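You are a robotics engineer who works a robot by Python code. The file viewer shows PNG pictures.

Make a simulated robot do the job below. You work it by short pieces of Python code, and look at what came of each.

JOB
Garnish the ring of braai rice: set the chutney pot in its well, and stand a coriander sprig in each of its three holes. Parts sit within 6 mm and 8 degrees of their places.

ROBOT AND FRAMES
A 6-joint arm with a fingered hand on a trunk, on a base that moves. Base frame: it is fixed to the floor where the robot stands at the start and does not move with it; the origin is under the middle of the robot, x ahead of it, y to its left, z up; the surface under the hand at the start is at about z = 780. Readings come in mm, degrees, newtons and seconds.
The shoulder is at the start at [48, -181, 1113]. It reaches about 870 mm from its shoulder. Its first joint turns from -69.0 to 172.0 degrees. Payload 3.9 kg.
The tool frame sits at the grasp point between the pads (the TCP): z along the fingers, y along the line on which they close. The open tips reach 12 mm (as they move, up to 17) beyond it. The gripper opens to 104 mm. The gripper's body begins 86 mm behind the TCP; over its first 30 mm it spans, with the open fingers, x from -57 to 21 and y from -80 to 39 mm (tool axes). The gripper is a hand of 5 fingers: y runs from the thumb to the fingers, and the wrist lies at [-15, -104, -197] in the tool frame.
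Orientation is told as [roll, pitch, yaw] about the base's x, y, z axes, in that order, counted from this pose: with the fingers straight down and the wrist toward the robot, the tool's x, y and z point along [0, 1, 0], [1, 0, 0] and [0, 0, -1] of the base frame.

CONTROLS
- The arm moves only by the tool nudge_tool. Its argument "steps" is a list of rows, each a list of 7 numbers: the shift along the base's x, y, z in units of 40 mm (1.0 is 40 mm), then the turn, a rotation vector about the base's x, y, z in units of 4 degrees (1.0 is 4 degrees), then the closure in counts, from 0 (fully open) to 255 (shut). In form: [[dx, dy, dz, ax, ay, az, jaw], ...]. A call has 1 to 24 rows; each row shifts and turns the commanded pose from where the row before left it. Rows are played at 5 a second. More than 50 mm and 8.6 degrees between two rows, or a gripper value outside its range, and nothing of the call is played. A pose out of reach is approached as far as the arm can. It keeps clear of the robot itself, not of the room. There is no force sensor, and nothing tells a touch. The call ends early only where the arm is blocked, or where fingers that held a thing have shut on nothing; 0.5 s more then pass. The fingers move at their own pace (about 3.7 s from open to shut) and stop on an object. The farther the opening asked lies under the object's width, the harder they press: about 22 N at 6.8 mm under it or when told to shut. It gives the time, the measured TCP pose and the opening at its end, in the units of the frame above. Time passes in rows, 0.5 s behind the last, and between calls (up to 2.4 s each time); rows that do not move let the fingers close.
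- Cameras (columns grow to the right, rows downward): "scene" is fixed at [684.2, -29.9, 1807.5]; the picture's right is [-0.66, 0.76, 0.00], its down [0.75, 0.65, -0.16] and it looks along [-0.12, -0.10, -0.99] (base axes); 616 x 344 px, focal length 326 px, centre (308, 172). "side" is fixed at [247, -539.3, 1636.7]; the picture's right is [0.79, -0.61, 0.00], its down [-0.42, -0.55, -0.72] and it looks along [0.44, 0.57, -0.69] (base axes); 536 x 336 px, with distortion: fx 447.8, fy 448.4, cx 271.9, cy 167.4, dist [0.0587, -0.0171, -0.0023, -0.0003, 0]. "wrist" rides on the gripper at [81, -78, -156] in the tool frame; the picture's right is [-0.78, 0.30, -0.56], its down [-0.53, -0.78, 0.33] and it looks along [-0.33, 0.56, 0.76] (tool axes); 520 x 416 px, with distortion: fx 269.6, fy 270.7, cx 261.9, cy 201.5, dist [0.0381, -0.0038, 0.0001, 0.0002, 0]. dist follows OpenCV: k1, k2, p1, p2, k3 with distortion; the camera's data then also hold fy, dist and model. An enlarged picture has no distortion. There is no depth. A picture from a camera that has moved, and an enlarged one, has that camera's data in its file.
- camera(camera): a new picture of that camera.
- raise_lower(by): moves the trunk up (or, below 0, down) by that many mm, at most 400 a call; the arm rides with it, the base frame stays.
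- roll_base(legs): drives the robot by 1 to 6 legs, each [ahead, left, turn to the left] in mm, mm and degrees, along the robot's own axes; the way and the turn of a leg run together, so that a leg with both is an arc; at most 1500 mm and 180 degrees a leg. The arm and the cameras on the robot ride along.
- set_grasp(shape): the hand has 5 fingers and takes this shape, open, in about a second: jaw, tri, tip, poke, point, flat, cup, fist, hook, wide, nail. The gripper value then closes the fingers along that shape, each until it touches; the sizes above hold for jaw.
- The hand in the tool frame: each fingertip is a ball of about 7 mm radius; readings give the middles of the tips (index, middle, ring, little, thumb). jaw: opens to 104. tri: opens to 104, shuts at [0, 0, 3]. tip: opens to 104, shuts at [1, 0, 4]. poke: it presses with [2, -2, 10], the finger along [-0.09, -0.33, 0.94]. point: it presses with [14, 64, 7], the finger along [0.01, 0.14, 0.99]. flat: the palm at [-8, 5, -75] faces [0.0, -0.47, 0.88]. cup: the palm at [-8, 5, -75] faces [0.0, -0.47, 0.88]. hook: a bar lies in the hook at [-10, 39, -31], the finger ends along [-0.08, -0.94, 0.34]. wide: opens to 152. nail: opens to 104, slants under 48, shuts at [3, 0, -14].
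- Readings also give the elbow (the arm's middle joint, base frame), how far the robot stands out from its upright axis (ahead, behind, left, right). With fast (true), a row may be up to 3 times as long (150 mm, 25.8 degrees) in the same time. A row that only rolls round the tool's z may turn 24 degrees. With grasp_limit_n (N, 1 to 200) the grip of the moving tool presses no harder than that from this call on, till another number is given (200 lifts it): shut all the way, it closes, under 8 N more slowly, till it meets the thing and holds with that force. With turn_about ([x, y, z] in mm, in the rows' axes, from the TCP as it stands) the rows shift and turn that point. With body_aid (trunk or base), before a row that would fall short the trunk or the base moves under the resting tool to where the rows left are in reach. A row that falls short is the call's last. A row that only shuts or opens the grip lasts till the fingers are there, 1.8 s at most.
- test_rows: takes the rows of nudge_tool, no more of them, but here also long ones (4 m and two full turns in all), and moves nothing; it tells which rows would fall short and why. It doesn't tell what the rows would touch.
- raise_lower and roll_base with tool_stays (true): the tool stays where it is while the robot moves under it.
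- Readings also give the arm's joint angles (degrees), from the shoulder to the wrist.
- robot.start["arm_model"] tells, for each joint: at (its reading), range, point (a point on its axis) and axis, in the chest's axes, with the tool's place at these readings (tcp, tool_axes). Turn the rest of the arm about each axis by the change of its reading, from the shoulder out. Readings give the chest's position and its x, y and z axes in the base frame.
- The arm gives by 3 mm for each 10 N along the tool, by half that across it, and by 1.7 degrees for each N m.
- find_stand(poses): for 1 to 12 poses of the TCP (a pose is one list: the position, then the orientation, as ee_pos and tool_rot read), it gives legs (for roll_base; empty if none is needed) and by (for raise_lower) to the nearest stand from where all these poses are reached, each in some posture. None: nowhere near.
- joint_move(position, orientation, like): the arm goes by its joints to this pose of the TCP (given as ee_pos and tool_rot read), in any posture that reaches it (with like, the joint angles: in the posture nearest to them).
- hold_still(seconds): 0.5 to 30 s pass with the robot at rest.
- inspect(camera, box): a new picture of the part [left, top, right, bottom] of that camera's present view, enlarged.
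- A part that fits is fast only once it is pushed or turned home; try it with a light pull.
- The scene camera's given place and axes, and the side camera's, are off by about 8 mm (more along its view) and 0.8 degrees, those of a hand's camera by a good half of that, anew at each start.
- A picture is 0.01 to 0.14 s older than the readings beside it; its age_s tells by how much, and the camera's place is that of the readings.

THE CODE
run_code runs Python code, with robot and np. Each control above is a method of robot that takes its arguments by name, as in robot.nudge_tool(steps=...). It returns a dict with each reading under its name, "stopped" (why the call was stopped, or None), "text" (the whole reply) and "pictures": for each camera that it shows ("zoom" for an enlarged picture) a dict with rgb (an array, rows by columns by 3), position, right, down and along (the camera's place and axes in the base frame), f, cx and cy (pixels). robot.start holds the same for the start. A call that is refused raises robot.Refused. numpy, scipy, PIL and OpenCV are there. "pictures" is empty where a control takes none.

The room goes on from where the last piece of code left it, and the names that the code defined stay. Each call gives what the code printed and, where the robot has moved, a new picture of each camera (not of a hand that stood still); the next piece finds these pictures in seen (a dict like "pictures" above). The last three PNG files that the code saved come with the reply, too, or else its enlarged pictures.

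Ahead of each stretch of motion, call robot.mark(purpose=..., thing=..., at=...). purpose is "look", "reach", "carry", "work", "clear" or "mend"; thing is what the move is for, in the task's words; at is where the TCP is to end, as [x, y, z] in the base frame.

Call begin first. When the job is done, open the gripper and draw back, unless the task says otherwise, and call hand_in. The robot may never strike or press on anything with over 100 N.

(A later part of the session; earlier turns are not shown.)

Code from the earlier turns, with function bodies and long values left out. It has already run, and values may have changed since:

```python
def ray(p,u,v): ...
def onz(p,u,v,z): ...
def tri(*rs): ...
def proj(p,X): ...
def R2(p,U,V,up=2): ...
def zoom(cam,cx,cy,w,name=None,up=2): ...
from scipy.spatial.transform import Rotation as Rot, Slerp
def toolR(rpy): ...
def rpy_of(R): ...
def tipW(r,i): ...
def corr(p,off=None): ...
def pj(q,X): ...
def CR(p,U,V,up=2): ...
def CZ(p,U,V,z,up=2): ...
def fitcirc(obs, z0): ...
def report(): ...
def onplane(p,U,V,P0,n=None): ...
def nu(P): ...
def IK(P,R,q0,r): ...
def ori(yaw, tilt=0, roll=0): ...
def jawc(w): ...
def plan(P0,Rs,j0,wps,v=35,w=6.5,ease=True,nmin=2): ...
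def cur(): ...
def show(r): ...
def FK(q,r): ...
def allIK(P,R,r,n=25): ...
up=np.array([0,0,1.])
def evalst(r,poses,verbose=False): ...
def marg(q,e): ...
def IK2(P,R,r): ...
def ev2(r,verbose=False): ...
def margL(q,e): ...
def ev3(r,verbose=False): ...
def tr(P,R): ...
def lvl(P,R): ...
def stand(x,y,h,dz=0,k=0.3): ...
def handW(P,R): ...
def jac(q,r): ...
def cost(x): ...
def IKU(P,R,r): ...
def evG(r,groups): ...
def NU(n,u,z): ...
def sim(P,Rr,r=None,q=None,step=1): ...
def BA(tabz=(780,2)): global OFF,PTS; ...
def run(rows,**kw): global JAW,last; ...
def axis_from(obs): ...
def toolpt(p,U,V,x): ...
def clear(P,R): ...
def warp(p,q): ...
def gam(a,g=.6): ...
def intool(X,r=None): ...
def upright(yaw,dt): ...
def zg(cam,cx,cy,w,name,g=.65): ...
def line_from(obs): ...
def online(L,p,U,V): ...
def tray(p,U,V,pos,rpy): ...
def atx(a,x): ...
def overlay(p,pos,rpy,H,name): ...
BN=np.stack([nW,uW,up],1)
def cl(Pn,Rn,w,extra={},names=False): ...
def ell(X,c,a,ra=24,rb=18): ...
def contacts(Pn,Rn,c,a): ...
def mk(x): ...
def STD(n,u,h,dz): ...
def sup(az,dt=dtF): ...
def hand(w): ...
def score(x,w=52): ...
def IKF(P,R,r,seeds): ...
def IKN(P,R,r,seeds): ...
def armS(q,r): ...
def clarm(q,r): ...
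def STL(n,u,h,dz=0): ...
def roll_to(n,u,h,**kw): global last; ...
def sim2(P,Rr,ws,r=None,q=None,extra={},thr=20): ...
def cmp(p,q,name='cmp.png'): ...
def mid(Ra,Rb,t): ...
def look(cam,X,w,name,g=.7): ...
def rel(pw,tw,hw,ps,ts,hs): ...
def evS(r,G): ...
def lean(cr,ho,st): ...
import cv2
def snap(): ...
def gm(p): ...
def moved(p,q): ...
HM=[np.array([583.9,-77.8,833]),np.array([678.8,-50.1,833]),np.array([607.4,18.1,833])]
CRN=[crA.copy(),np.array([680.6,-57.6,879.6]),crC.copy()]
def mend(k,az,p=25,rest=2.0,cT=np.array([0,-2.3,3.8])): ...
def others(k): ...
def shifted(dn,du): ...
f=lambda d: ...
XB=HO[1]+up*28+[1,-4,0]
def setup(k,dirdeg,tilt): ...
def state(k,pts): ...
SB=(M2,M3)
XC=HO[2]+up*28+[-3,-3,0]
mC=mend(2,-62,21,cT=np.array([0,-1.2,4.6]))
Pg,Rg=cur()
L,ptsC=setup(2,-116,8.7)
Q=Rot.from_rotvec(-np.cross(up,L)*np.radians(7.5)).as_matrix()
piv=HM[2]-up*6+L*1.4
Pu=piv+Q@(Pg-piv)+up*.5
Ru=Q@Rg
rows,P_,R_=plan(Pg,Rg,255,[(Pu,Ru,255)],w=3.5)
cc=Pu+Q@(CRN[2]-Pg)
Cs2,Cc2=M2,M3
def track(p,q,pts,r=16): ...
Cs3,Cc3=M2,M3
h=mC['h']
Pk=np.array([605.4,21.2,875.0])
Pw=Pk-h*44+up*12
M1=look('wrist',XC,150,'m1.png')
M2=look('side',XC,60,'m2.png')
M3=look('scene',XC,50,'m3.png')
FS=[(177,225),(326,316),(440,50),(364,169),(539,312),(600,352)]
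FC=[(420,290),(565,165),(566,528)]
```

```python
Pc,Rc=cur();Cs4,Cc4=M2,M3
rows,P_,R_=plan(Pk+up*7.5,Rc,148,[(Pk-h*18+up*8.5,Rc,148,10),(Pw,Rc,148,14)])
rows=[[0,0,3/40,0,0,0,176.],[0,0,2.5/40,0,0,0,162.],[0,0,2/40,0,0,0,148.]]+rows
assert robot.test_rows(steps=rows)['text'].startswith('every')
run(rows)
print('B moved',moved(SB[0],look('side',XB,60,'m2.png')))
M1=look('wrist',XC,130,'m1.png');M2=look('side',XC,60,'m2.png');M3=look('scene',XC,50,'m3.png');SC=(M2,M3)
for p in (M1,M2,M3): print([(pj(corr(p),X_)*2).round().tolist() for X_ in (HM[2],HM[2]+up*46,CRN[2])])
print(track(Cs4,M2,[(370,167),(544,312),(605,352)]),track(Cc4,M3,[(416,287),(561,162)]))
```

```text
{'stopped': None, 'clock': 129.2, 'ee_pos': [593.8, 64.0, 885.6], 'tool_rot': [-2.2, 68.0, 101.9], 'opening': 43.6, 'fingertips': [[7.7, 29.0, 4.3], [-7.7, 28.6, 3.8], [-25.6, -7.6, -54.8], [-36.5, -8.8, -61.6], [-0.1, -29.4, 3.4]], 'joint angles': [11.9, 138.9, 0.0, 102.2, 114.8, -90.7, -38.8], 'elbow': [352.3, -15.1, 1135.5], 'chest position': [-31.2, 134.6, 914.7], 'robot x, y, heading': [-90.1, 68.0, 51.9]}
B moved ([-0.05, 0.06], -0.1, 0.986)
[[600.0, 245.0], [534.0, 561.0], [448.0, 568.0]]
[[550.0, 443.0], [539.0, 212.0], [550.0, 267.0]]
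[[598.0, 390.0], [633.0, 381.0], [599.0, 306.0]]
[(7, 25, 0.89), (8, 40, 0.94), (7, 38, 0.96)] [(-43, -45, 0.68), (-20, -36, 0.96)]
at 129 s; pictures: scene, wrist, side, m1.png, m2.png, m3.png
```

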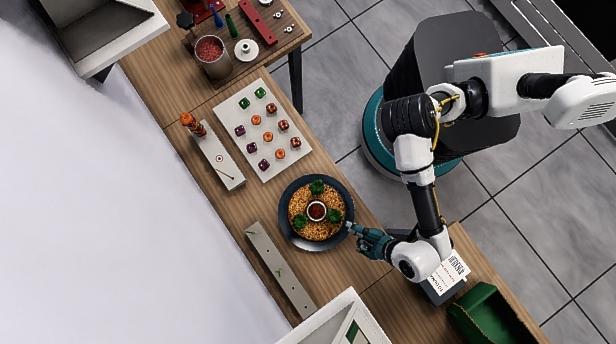

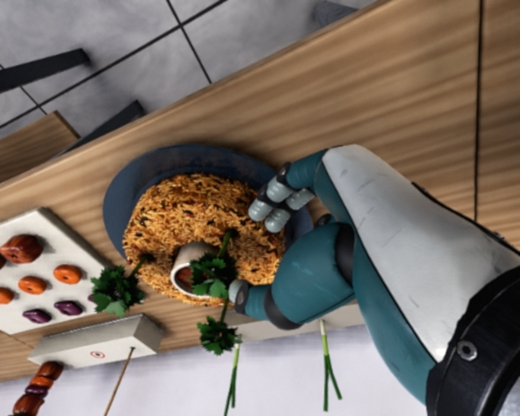

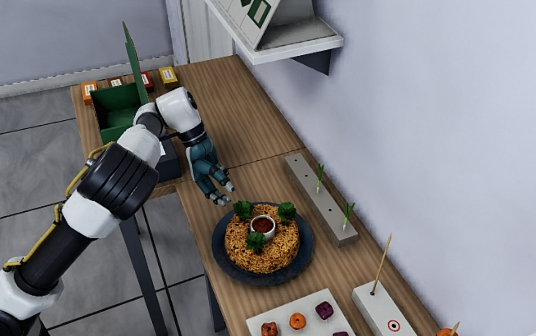

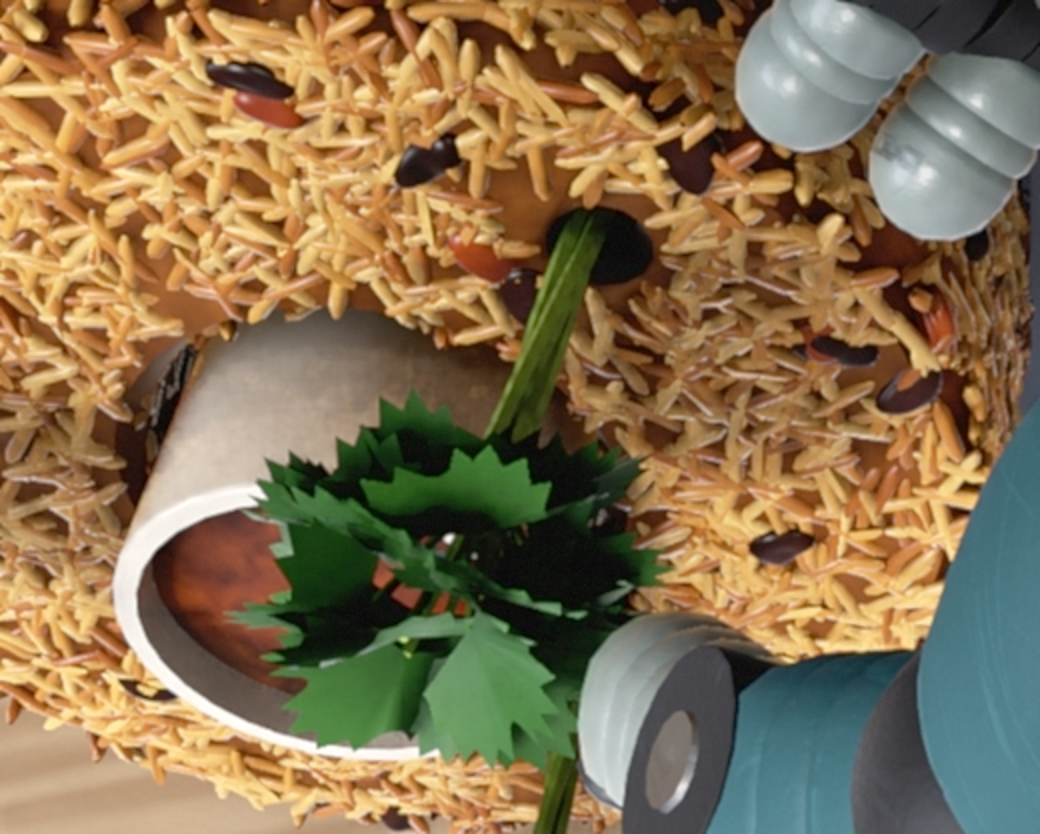

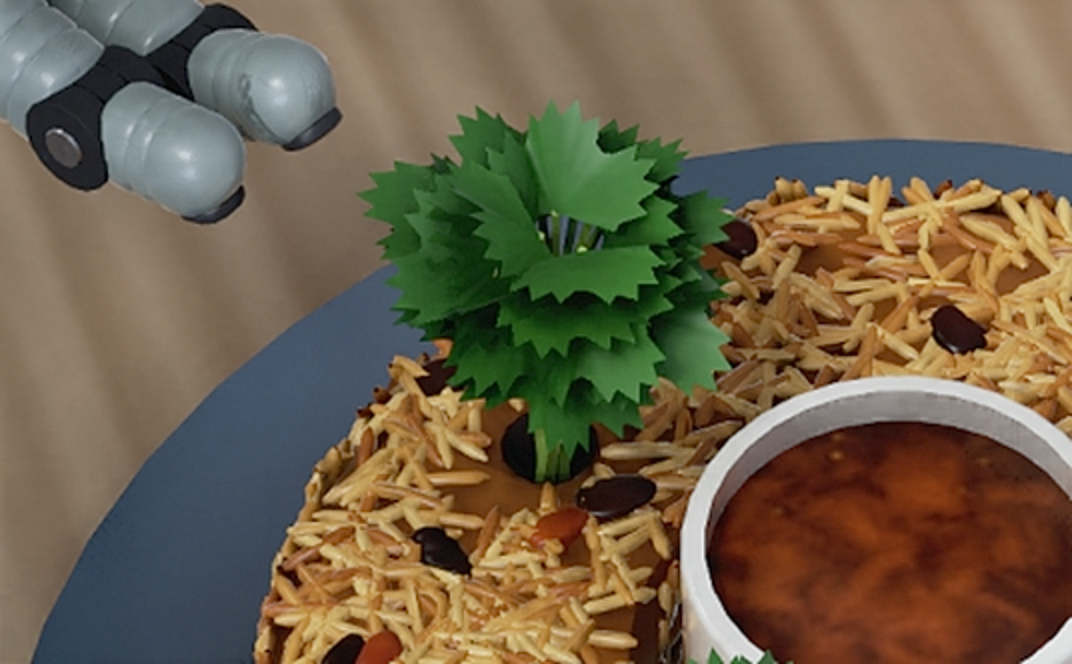

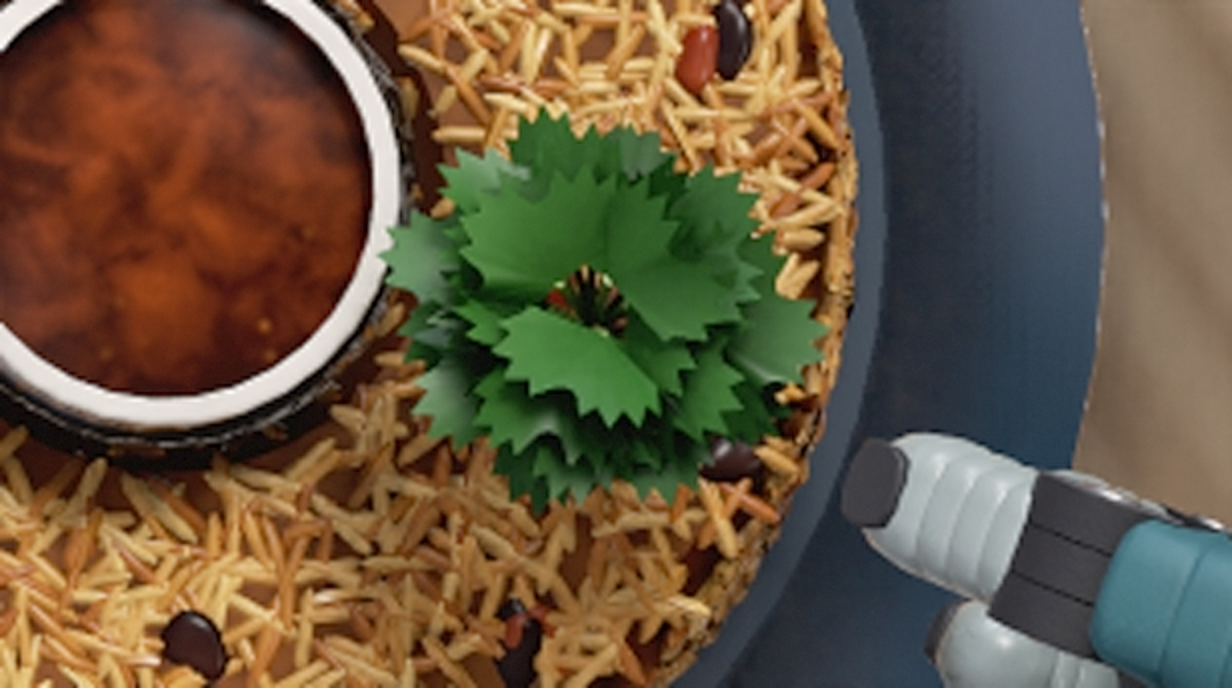

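```python
c=tri(CR(M1,447,575),CR(M2,553,267),CR(M3,602,311));print(c,c[0]-HM[2])
CRN[2]=np.array([603.6,10.0,878.7])
mC=mend(2,-62,23,cT=np.array([0,0,4.6]));Pc,Rc=cur();print(mC['th'],mC['Pg'],mC['Pu'])
Pest=Pc*.7+Pw*.3
rows,P_,R_=plan(Pest,Rc,146,[(mC['Pg']-mC['ap']*26-up*1,mid(Rc,mC['Rg'],.9),146,14),(mC['Pg'],mC['Rg'],146,12)],w=4)
for r in rows: r[6]=148.
sim2(P_,R_,43,extra=dict(others(2),C=(nu(CRN[2]),15)),thr=20)
assert robot.test_rows(steps=rows)['text'].startswith('every')
robot.mark(purpose="mend",thing="leaning coriander sprig in the left hole",at=[float(x) for x in mC['Pu']])
Cs0,Cc0=M2,M3
run(rows+[[0]*6+[148.]]+[[0]*6+[255.]]*2,grasp_limit_n=4)
Pc,Rc=cur();print(Pc-mC['Pg'],intool(CRN[2]))
M1=look('wrist',XC,150,'m1.png');M2=look('side',XC,60,'m2.png');M3=look('scene',XC,50,'m3.png')
print(track(Cs0,M2,[(375,195),(552,352),(612,390),(715,345)]),track(Cc0,M3,[(398,255),(541,126),(538,490)]))
```

```text
(array([603.62,   9.75, 879.26]), [0.3, 0.4, 0.6]) [-3.78 -8.35 46.26]
8.384914551717495 [602.44  13.84 880.96] [605.43  20.21 881.23]
[561. 205. 886.] [ 12 138 102 114 -91 -39] 0.0 0.78 {}
[563. 199. 885.] [ 14 136 103 113 -91 -38] 0.0 0.74 {}
[566. 189. 884.] [ 19 130 105 109 -93 -37] 0.0 0.65 {'ring': (17.7, 'mid0'), 'C': (15.2, 'th0')}
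[570. 179. 883.] [ 24 125 106 105 -96 -37] 0.0 0.56 {'ring': (13.8, 'mid0h'), 'C': (8.1, 'th0')}
[574. 170. 882.] [ 27 121 107 102 -99 -37] 0.0 0.5 {'ring': (9.2, 'mid1'), 'C': (5.1, 'th0')}
[579. 161. 881.] [  30  118  107   99 -102  -37] 0.0 0.45 {'ring': (6.6, 'mid1'), 'C': (5.8, 'th0')}
[581. 158. 881.] [  31  116  107   98 -104  -38] 0.0 0.43 {'ring': (6.5, 'mid1'), 'C': (7.0, 'idx0')}
{'stopped': None, 'clock': 133.1, 'ee_pos': [603.5, 14.0, 879.9], 'tool_rot': [-10.5, 60.2, 94.4], 'opening': 24.3, 'fingertips': [[8.5, 14.2, 3.6], [-8.4, 18.8, 4.6], [-25.3, -7.3, -60.6], [-35.9, -7.4, -66.7], [0.5, -23.1, 3.0]], 'joint angles': [30.5, 117.4, 0.0, 107.2, 99.2, -103.1, -37.0], 'elbow': [368.3, -117.4, 1051.4], 'chest position': [-30.2, 134.5, 914.2], 'robot x, y, heading': [-90.1, 68.0, 51.9]}
[ 1.06  0.16 -1.06] [ 0.94 -0.94  3.96]
[(2, -9, 0.85), (-15, 5, 0.92), (-15, 7, 0.96), (-9, 11, 0.89)] [(6, -25, 0.9), (14, -10, 0.84), (45, 40, 0.55)]
at 133 s; pictures: scene, wrist, side, m1.png, m2.png, m3.png
```

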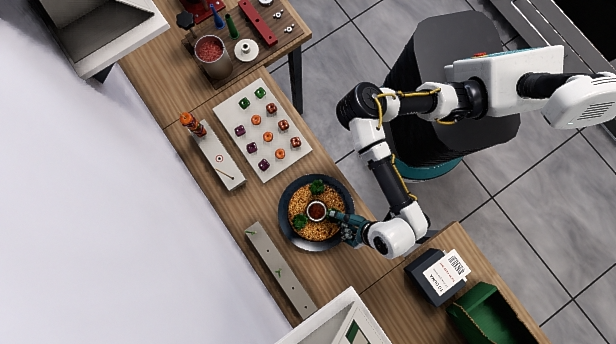

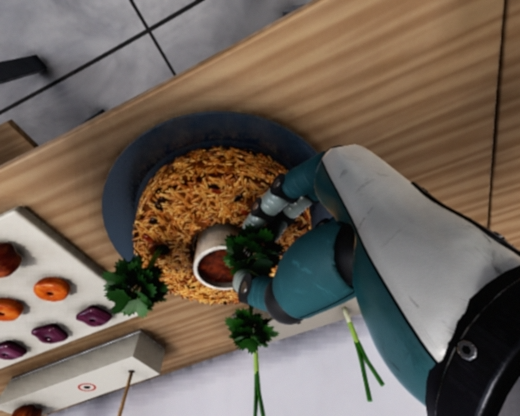

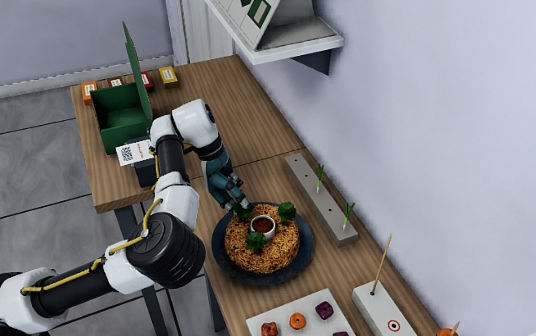

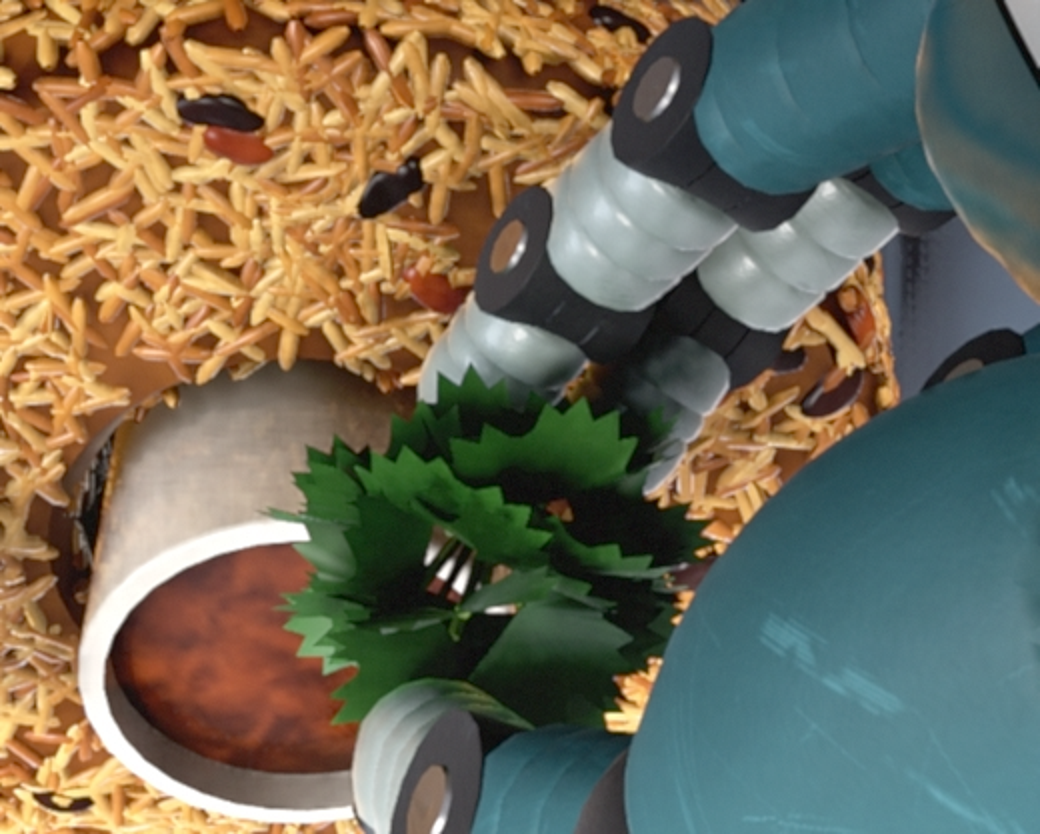

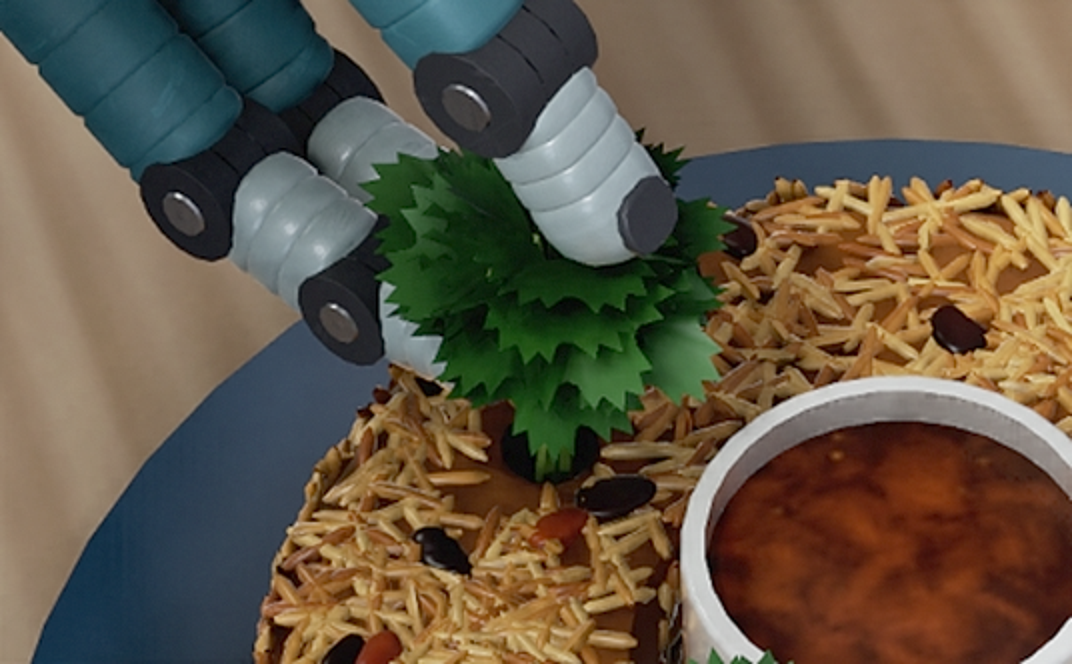

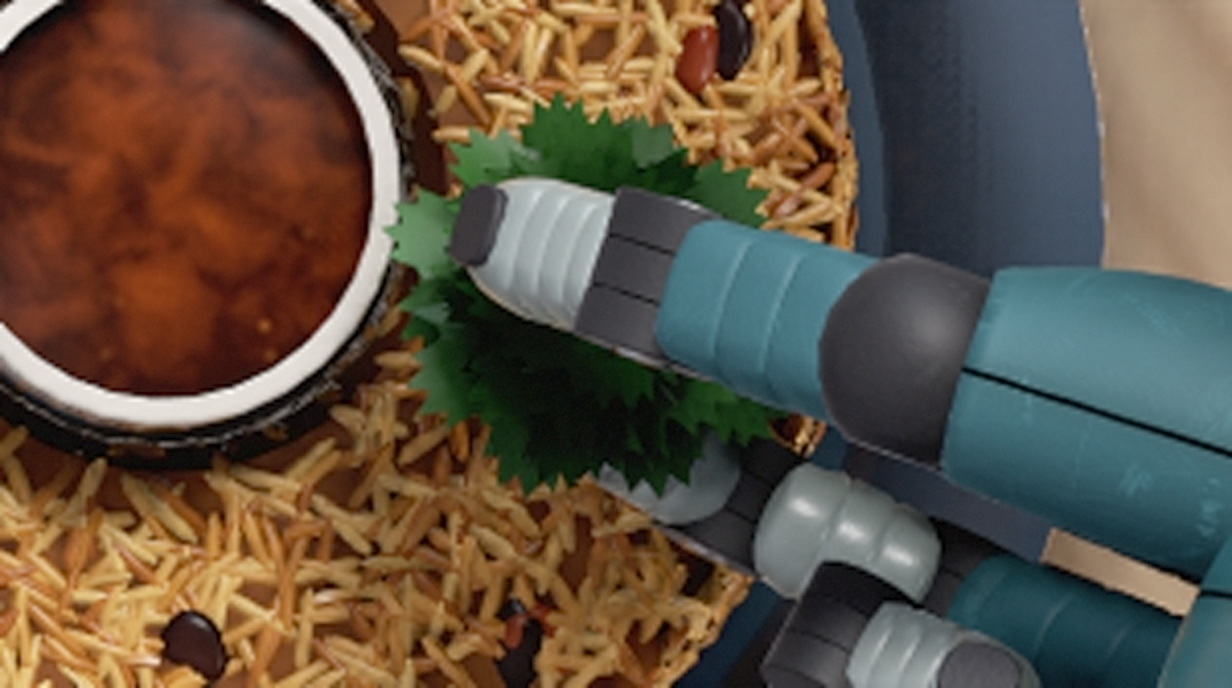

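```python
Pg,Rg=cur();Cs1,Cc1,Cw1=M2,M3,M1
eF=np.array([.276,-.961,0]);eL=np.array([-.961,-.276,0])
Q=Rot.from_rotvec(-np.cross(up,eF*np.radians(6.3)+eL*np.radians(5.7))).as_matrix();cr0=HM[2]+eF*7.1+eL*7.2+up*47.5
Pu=cr0-eF*6.1-eL*5.8-up*.8+Q@(Pg-cr0);Ru=Q@Rg
rows,P_,R_=plan(Pg,Rg,255,[(Pu,Ru,255)],w=3.5);print(len(rows),Pu)
run(rows)
M1=look('wrist',XC,150,'m1.png');M2=look('side',XC,60,'m2.png');M3=look('scene',XC,50,'m3.png')
print(np.degrees(Rot.from_matrix(cur()[1]@Rg.T).as_rotvec()),np.degrees(Rot.from_matrix(Q).as_rotvec()))
```

```text
4 [607.33  21.34 878.41]
{'stopped': None, 'clock': 134.2, 'ee_pos': [606.4, 22.6, 880.2], 'tool_rot': [0.6, 67.1, 104.5], 'opening': 23.9, 'fingertips': [[7.2, 14.8, 4.6], [-8.4, 18.8, 4.6], [-25.2, -6.1, -61.8], [-37.4, -6.9, -68.1], [0.5, -23.1, 3.0]], 'joint angles': [18.4, 127.5, 0.0, 102.7, 105.9, -98.6, -40.5], 'elbow': [370.4, -68.8, 1095.1], 'chest position': [-30.2, 135.0, 914.2], 'robot x, y, heading': [-90.1, 68.0, 51.9]}
[-7.58  3.73  0.13] [-7.63  3.74  0.  ]
at 134 s; pictures: scene, wrist, side, m1.png, m2.png, m3.png
```

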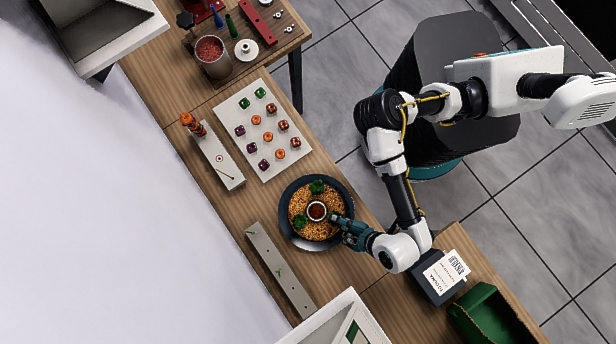

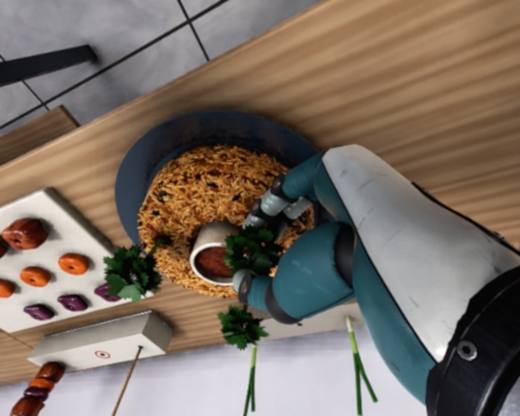

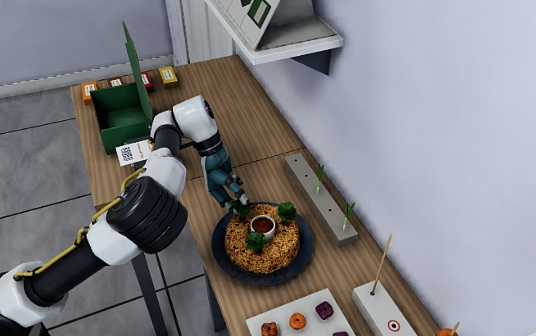

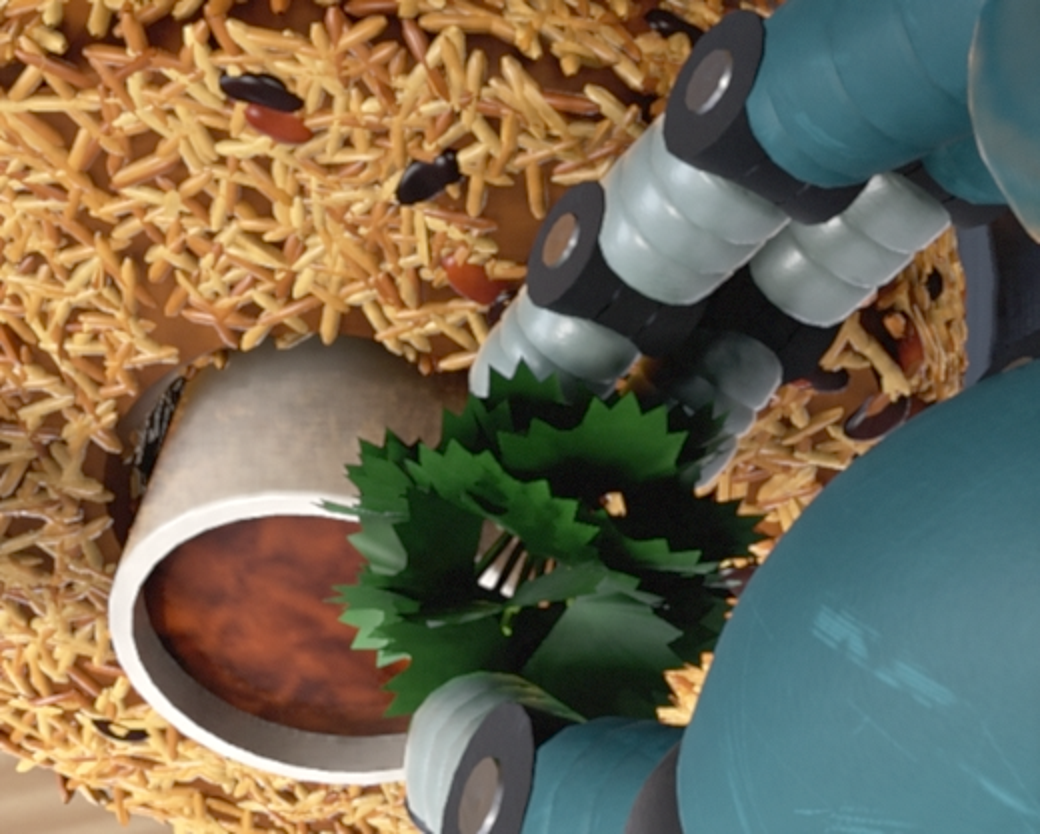

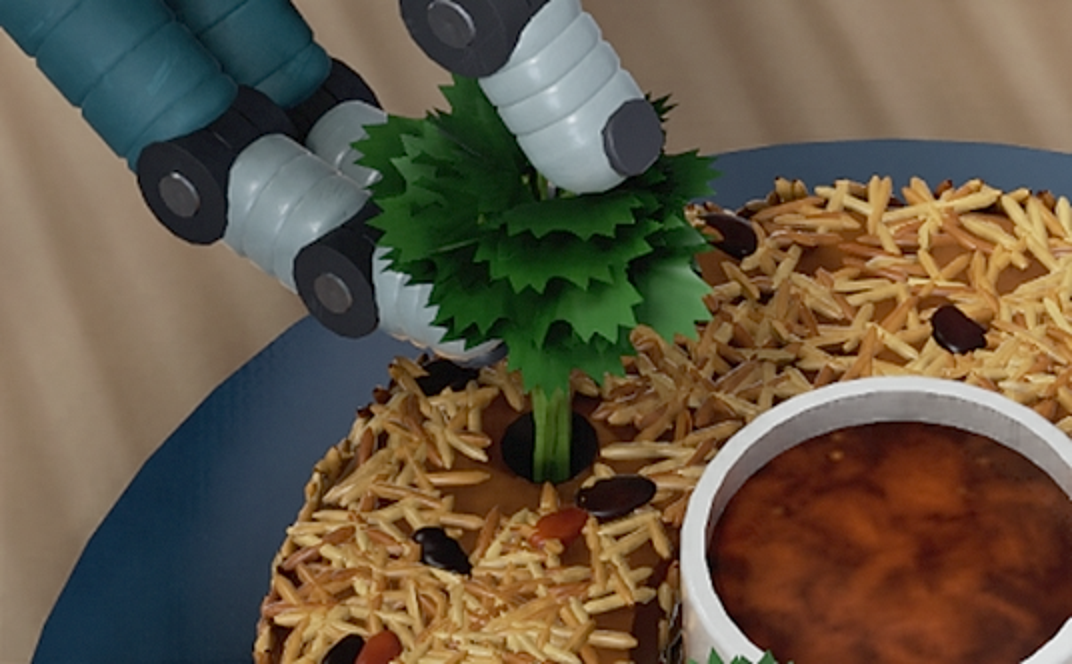

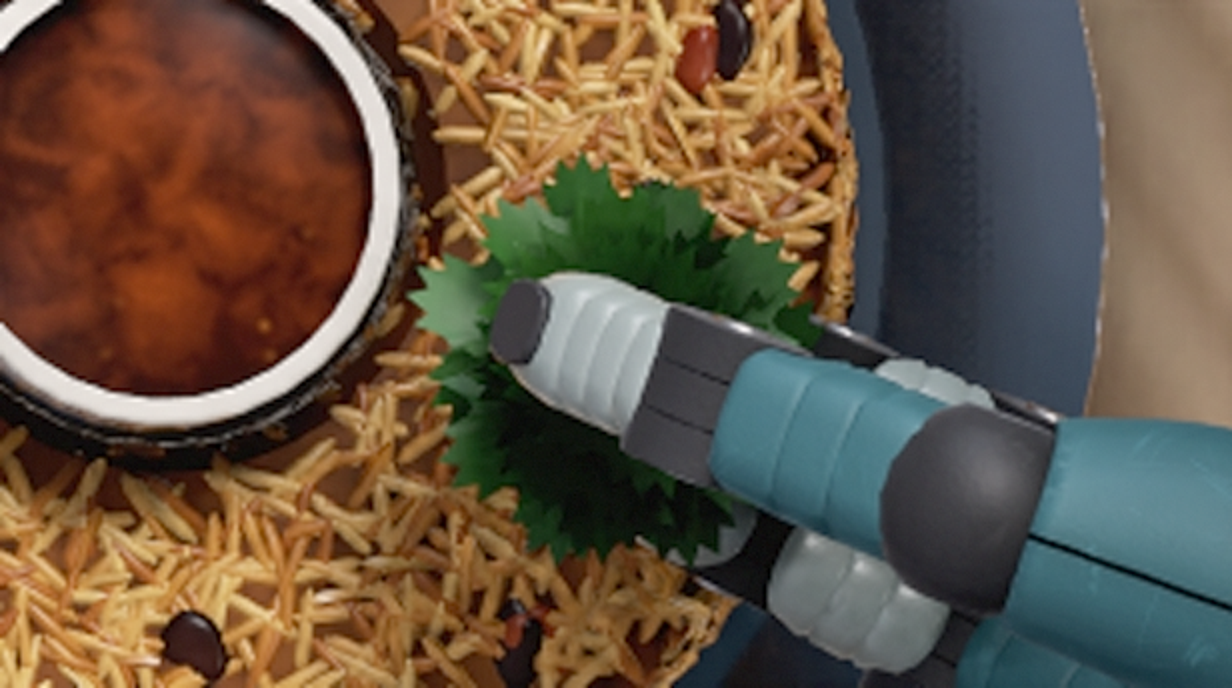

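```python
Cs2,Cc2=M2,M3
run([[0,0,-2/40,0,0,0,255.],[0,0,-2/40,0,0,0,255.],[0,0,-1.4/40,0,0,0,255.]])
M2=look('side',XC,60,'m2.png');M3=look('scene',XC,50,'m3.png')
FS=[(178,193),(332,291),(450,22),(366,140),(538,288),(610,335)];FC=[(424,292),(582,172),(690,550)]
print(track(Cs2,M2,FS));print(track(Cc2,M3,FC))
Pc,Rc=cur();print([cl(nu(Pc-up*1),BN.T@Rc,w,{},True) for w in (36,40,43)])
```

```text
{'stopped': None, 'clock': 135.2, 'ee_pos': [604.8, 22.1, 876.4], 'tool_rot': [0.3, 67.2, 104.3], 'opening': 24.2, 'fingertips': [[8.2, 12.7, 3.8], [-9.4, 18.4, 3.8], [-25.2, -6.1, -61.8], [-37.4, -6.9, -68.1], [-0.2, -25.1, 2.6]], 'joint angles': [18.1, 127.0, 0.0, 103.0, 105.3, -98.4, -40.0], 'elbow': [370.5, -69.2, 1091.6], 'chest position': [-31.2, 134.9, 915.6], 'robot x, y, heading': [-90.1, 68.0, 51.9]}
[(3, 17, 0.97), (3, 14, 0.91), (2, 16, 0.98), (4, 10, 0.98), (4, 11, 0.94), (3, 11, 0.96)]
[(-4, 1, 0.99), (-3, 0, 0.96), (-5, 1, 0.97)]
[{'ring': (-0.1, 'mid1')}, {'ring': (-1.7, 'mid1')}, {'ring': (-2.9, 'mid1')}]
at 135 s; pictures: scene, wrist, side, m2.png, m3.png
```

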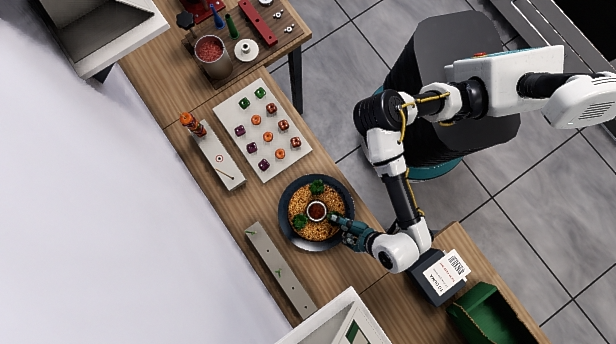

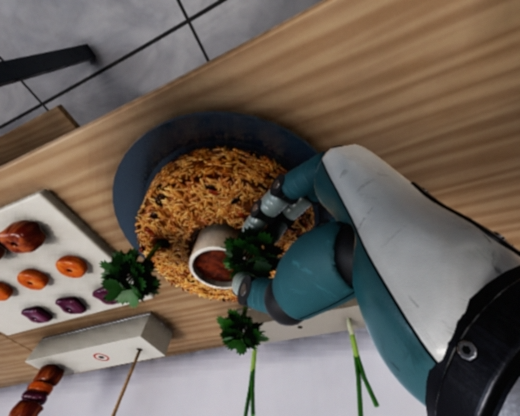

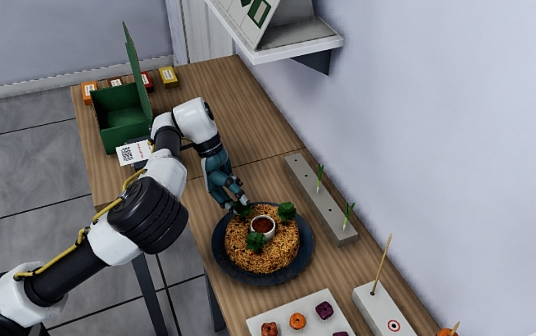

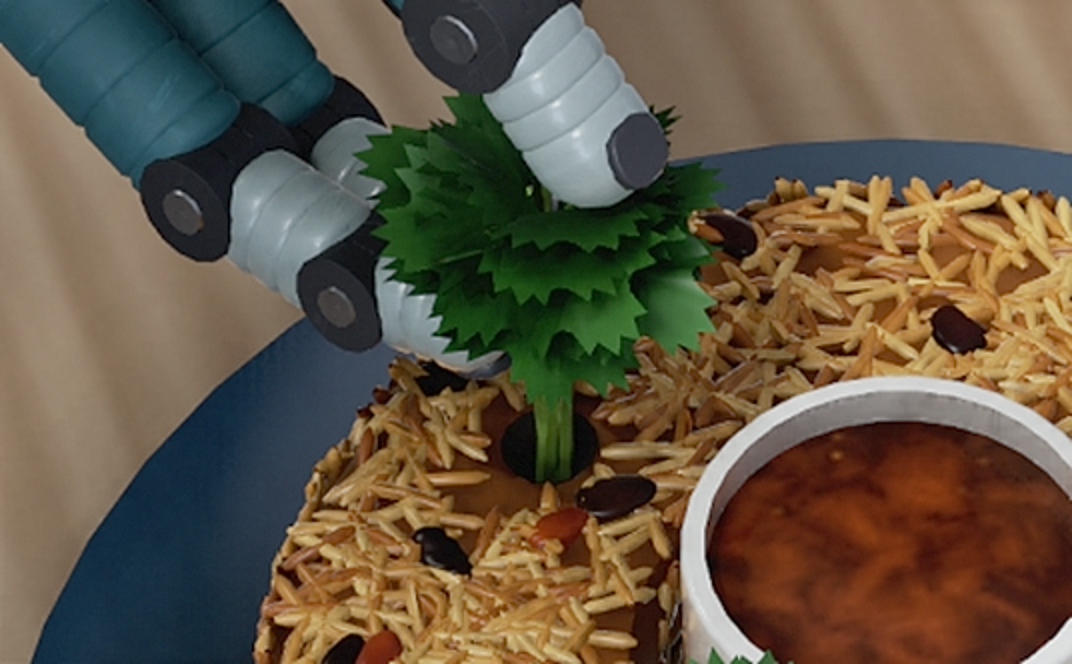

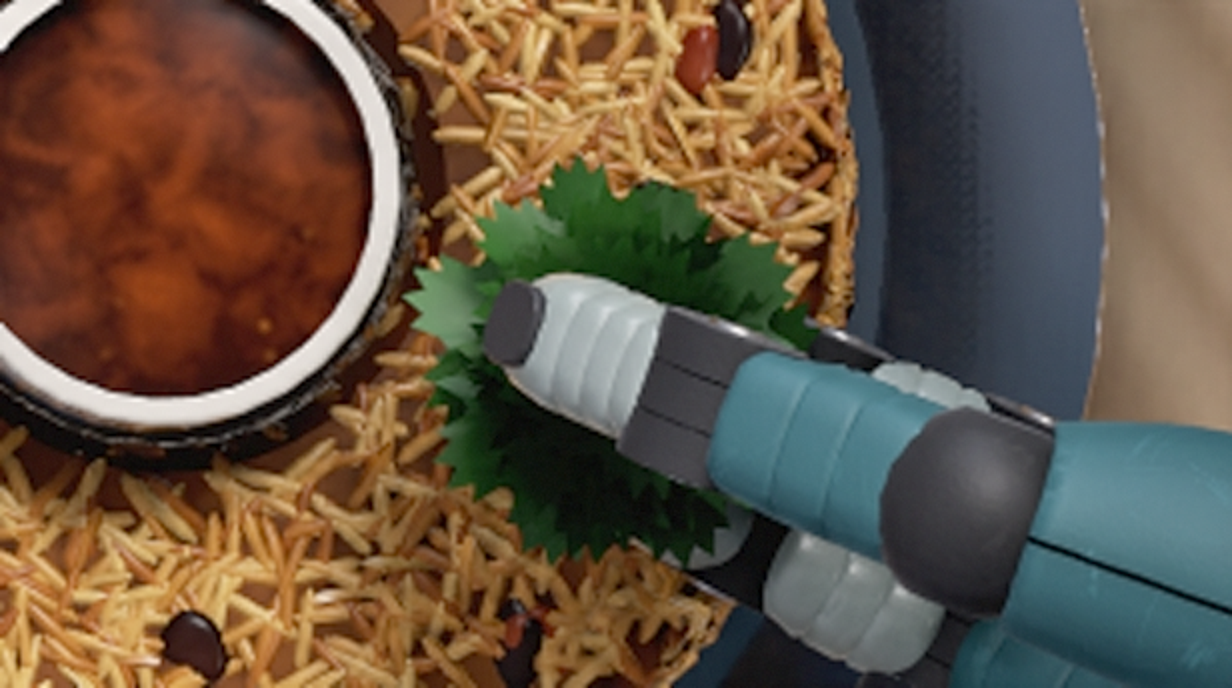

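```python
Cs3,Cc3=M2,M3
h=mC['h'];Pk=np.array([605.5,22,875.5]);Pw=Pk-h*44+up*8
robot.mark(purpose="clear",thing="coriander sprig in the left hole",at=[float(x) for x in Pw])
run([[0]*6+[156.]])
M1=look('wrist',XC,150,'m1.png');M2=look('side',XC,60,'m2.png');M3=look('scene',XC,50,'m3.png')
FS=[(181,210),(335,305),(452,38),(370,150),(542,299),(613,346)];FC=[(420,293),(579,172),(685,551)]
print(track(Cs3,M2,FS));print(track(Cc3,M3,FC))
```

```text
{'stopped': None, 'clock': 136.6, 'ee_pos': [605.9, 20.7, 874.9], 'tool_rot': [0.5, 67.0, 104.4], 'opening': 41.6, 'fingertips': [[7.7, 26.4, 4.3], [-9.2, 27.4, 4.6], [-24.8, -6.5, -58.4], [-36.2, -7.0, -64.2], [0.1, -29.3, 2.9]], 'joint angles': [18.4, 126.5, 0.0, 103.2, 105.1, -98.6, -39.9], 'elbow': [368.8, -72.1, 1089.8], 'chest position': [-30.3, 134.6, 915.2], 'robot x, y, heading': [-90.1, 68.0, 51.9]}
[(-17, 33, 0.85), (-23, 45, 0.68), (14, -6, 0.97), (-1, 43, 0.95), (0, 13, 0.68), (1, -35, 0.83)]
[(-2, 7, 0.71), (29, -45, 0.83), (0, -25, 0.68)]
at 137 s; pictures: scene, wrist, side, m1.png, m2.png, m3.png
```

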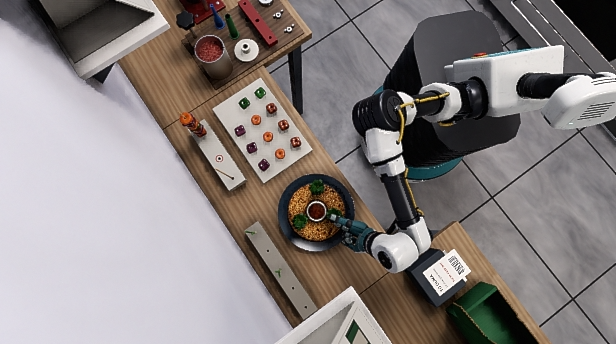

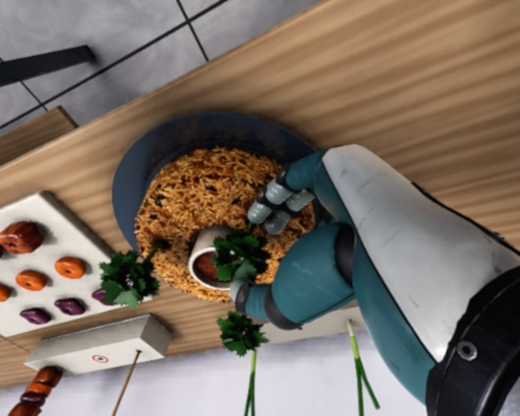

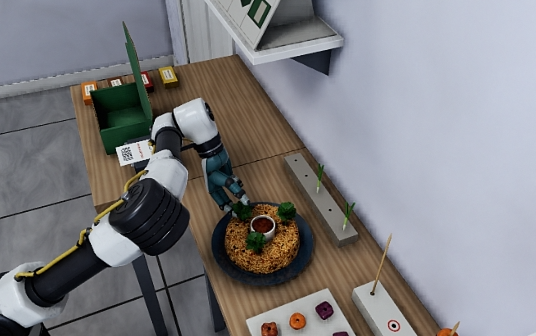

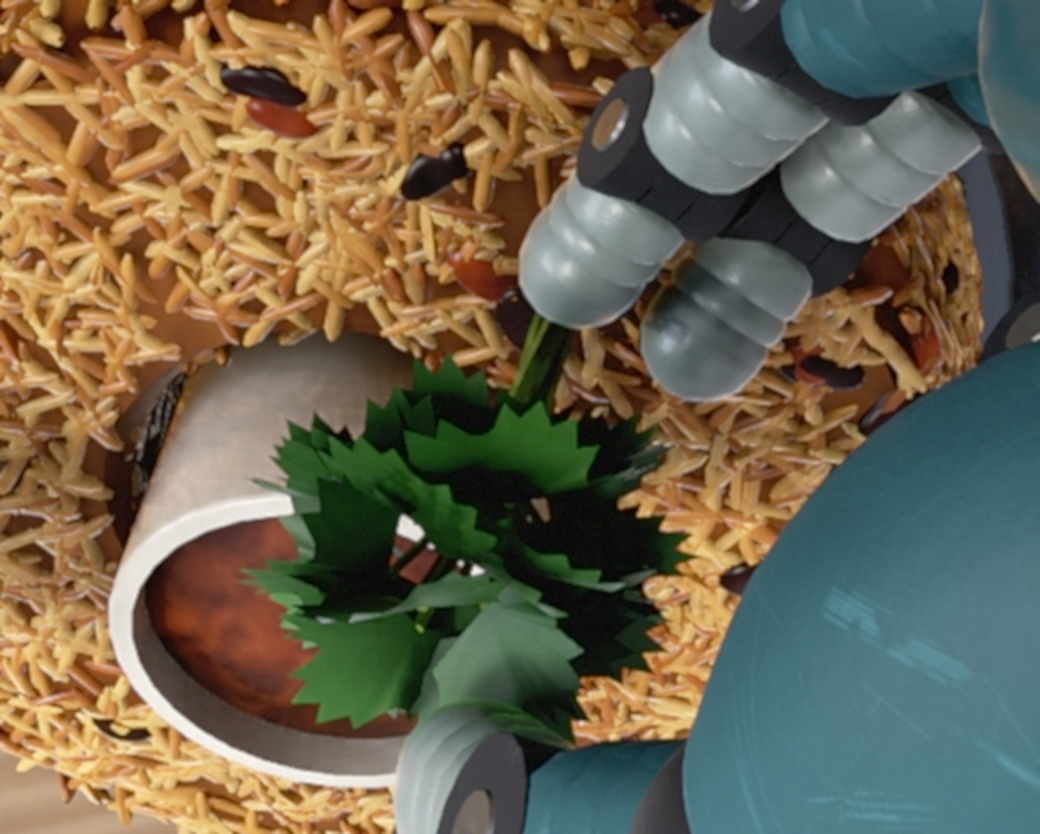

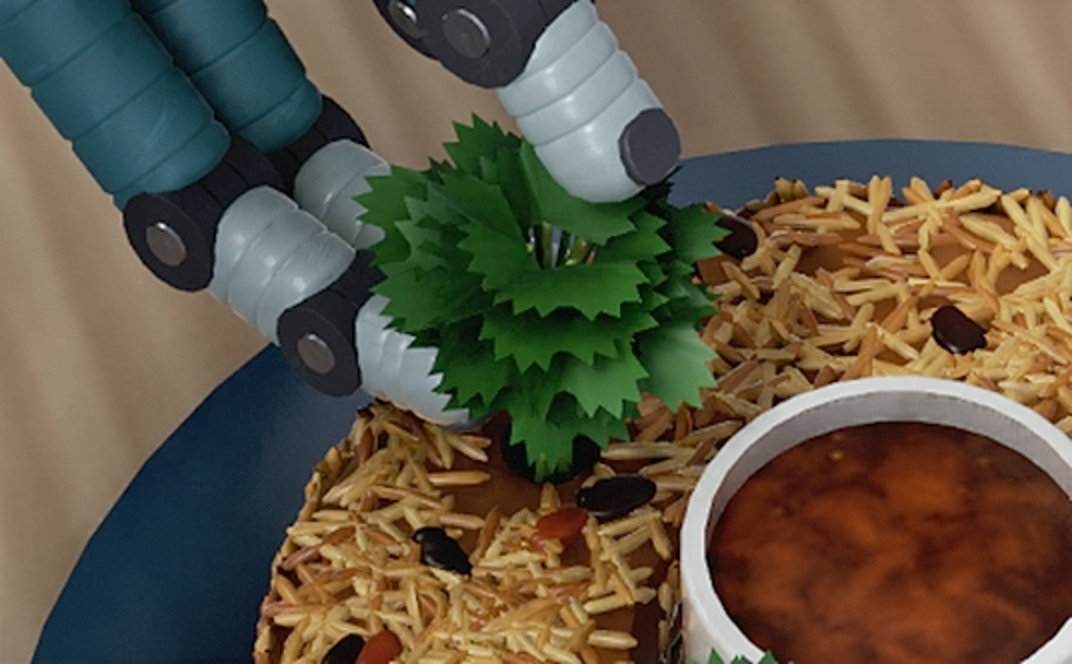

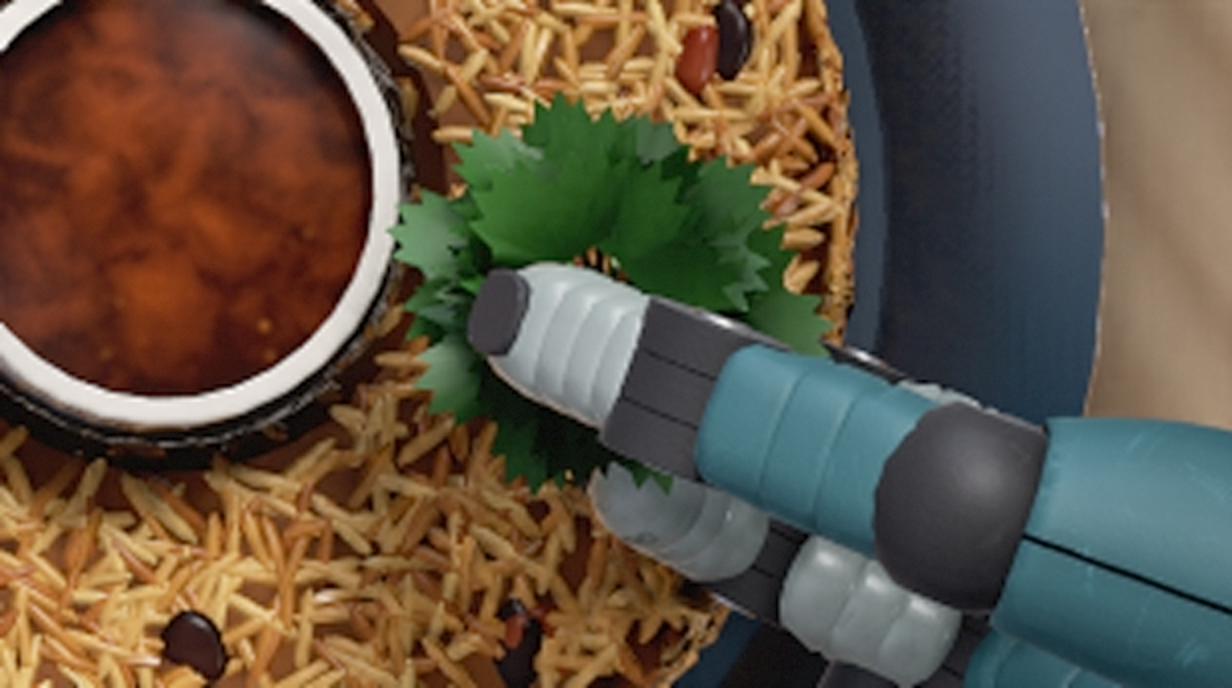

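```python
CRN[2]=np.array([602.3,9.4,878.5])
mC=mend(2,-62,24,cT=np.array([.6,-.3,4.6]));Pc,Rc=cur();print(mC['th'],mC['Pg'])
Pest=(Pc+Pk)/2
rows,P_,R_=plan(Pest,Rc,156,[(mC['Pg'],mC['Rg'],156)],w=4)
sim2(P_,R_,41,extra=dict(others(2),C=(nu(CRN[2]),15)),thr=20)
assert robot.test_rows(steps=rows)['text'].startswith('every')
robot.mark(purpose="mend",thing="leaning coriander sprig in the left hole",at=[609,27,877])
Cs0,Cc0=M2,M3
run(rows+[[0]*6+[156.]]+[[0]*6+[255.]]*2,grasp_limit_n=4)
Pc,Rc=cur();print(Pc-mC['Pg'],intool(CRN[2]))
M1=look('wrist',XC,150,'m1.png');M2=look('side',XC,60,'m2.png');M3=look('scene',XC,50,'m3.png')
print(track(Cs0,M2,[(368,198),(545,365),(600,405),(715,230)]),track(Cc0,M3,[(400,232),(558,110),(537,480)]))
```

```text
9.463527869319906 [601.67  13.47 880.65]
[583. 166. 875.] [ 18 126 103 104 -99 -40] 0.0 0.6 {'ring': (-2.2, 'mid1'), 'C': (0.4, 'th0')}
[582. 165. 876.] [ 21 124 104 103 -99 -39] 0.0 0.57 {'ring': (-0.6, 'mid1'), 'C': (0.9, 'th0')}
[582. 162. 878.] [  26  120  106  101 -101  -38] 0.0 0.5 {'ring': (2.8, 'mid1'), 'C': (2.5, 'th0')}
[581. 159. 880.] [  31  115  107   98 -104  -37] 0.0 0.41 {'ring': (6.4, 'mid1'), 'C': (4.7, 'th0')}
[581. 158. 881.] [  34  113  108   96 -105  -37] 0.0 0.37 {'ring': (7.8, 'mid1'), 'C': (5.8, 'th0')}
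{'stopped': None, 'clock': 139.3, 'ee_pos': [602.1, 13.4, 881.2], 'tool_rot': [-12.3, 58.7, 93.3], 'opening': 24.6, 'fingertips': [[8.4, 16.0, 4.4], [-9.7, 19.8, 3.8], [-24.9, -6.7, -59.0], [-35.9, -8.1, -65.0], [-0.1, -22.5, 3.1]], 'joint angles': [32.8, 115.4, 0.0, 107.9, 97.8, -104.1, -36.7], 'elbow': [369.9, -124.9, 1044.2], 'chest position': [-30.3, 134.2, 915.2], 'robot x, y, heading': [-90.1, 68.0, 51.9]}
[ 0.43 -0.07  0.55] [1.06 0.23 4.71]
[(6, -8, 0.82), (-5, 2, 0.94), (-6, 4, 0.96), (9, 6, 0.65)] [(2, -14, 0.95), (7, -7, 0.78), (-10, -10, 0.88)]
at 139 s; pictures: scene, wrist, side, m1.png, m2.png, m3.png
```

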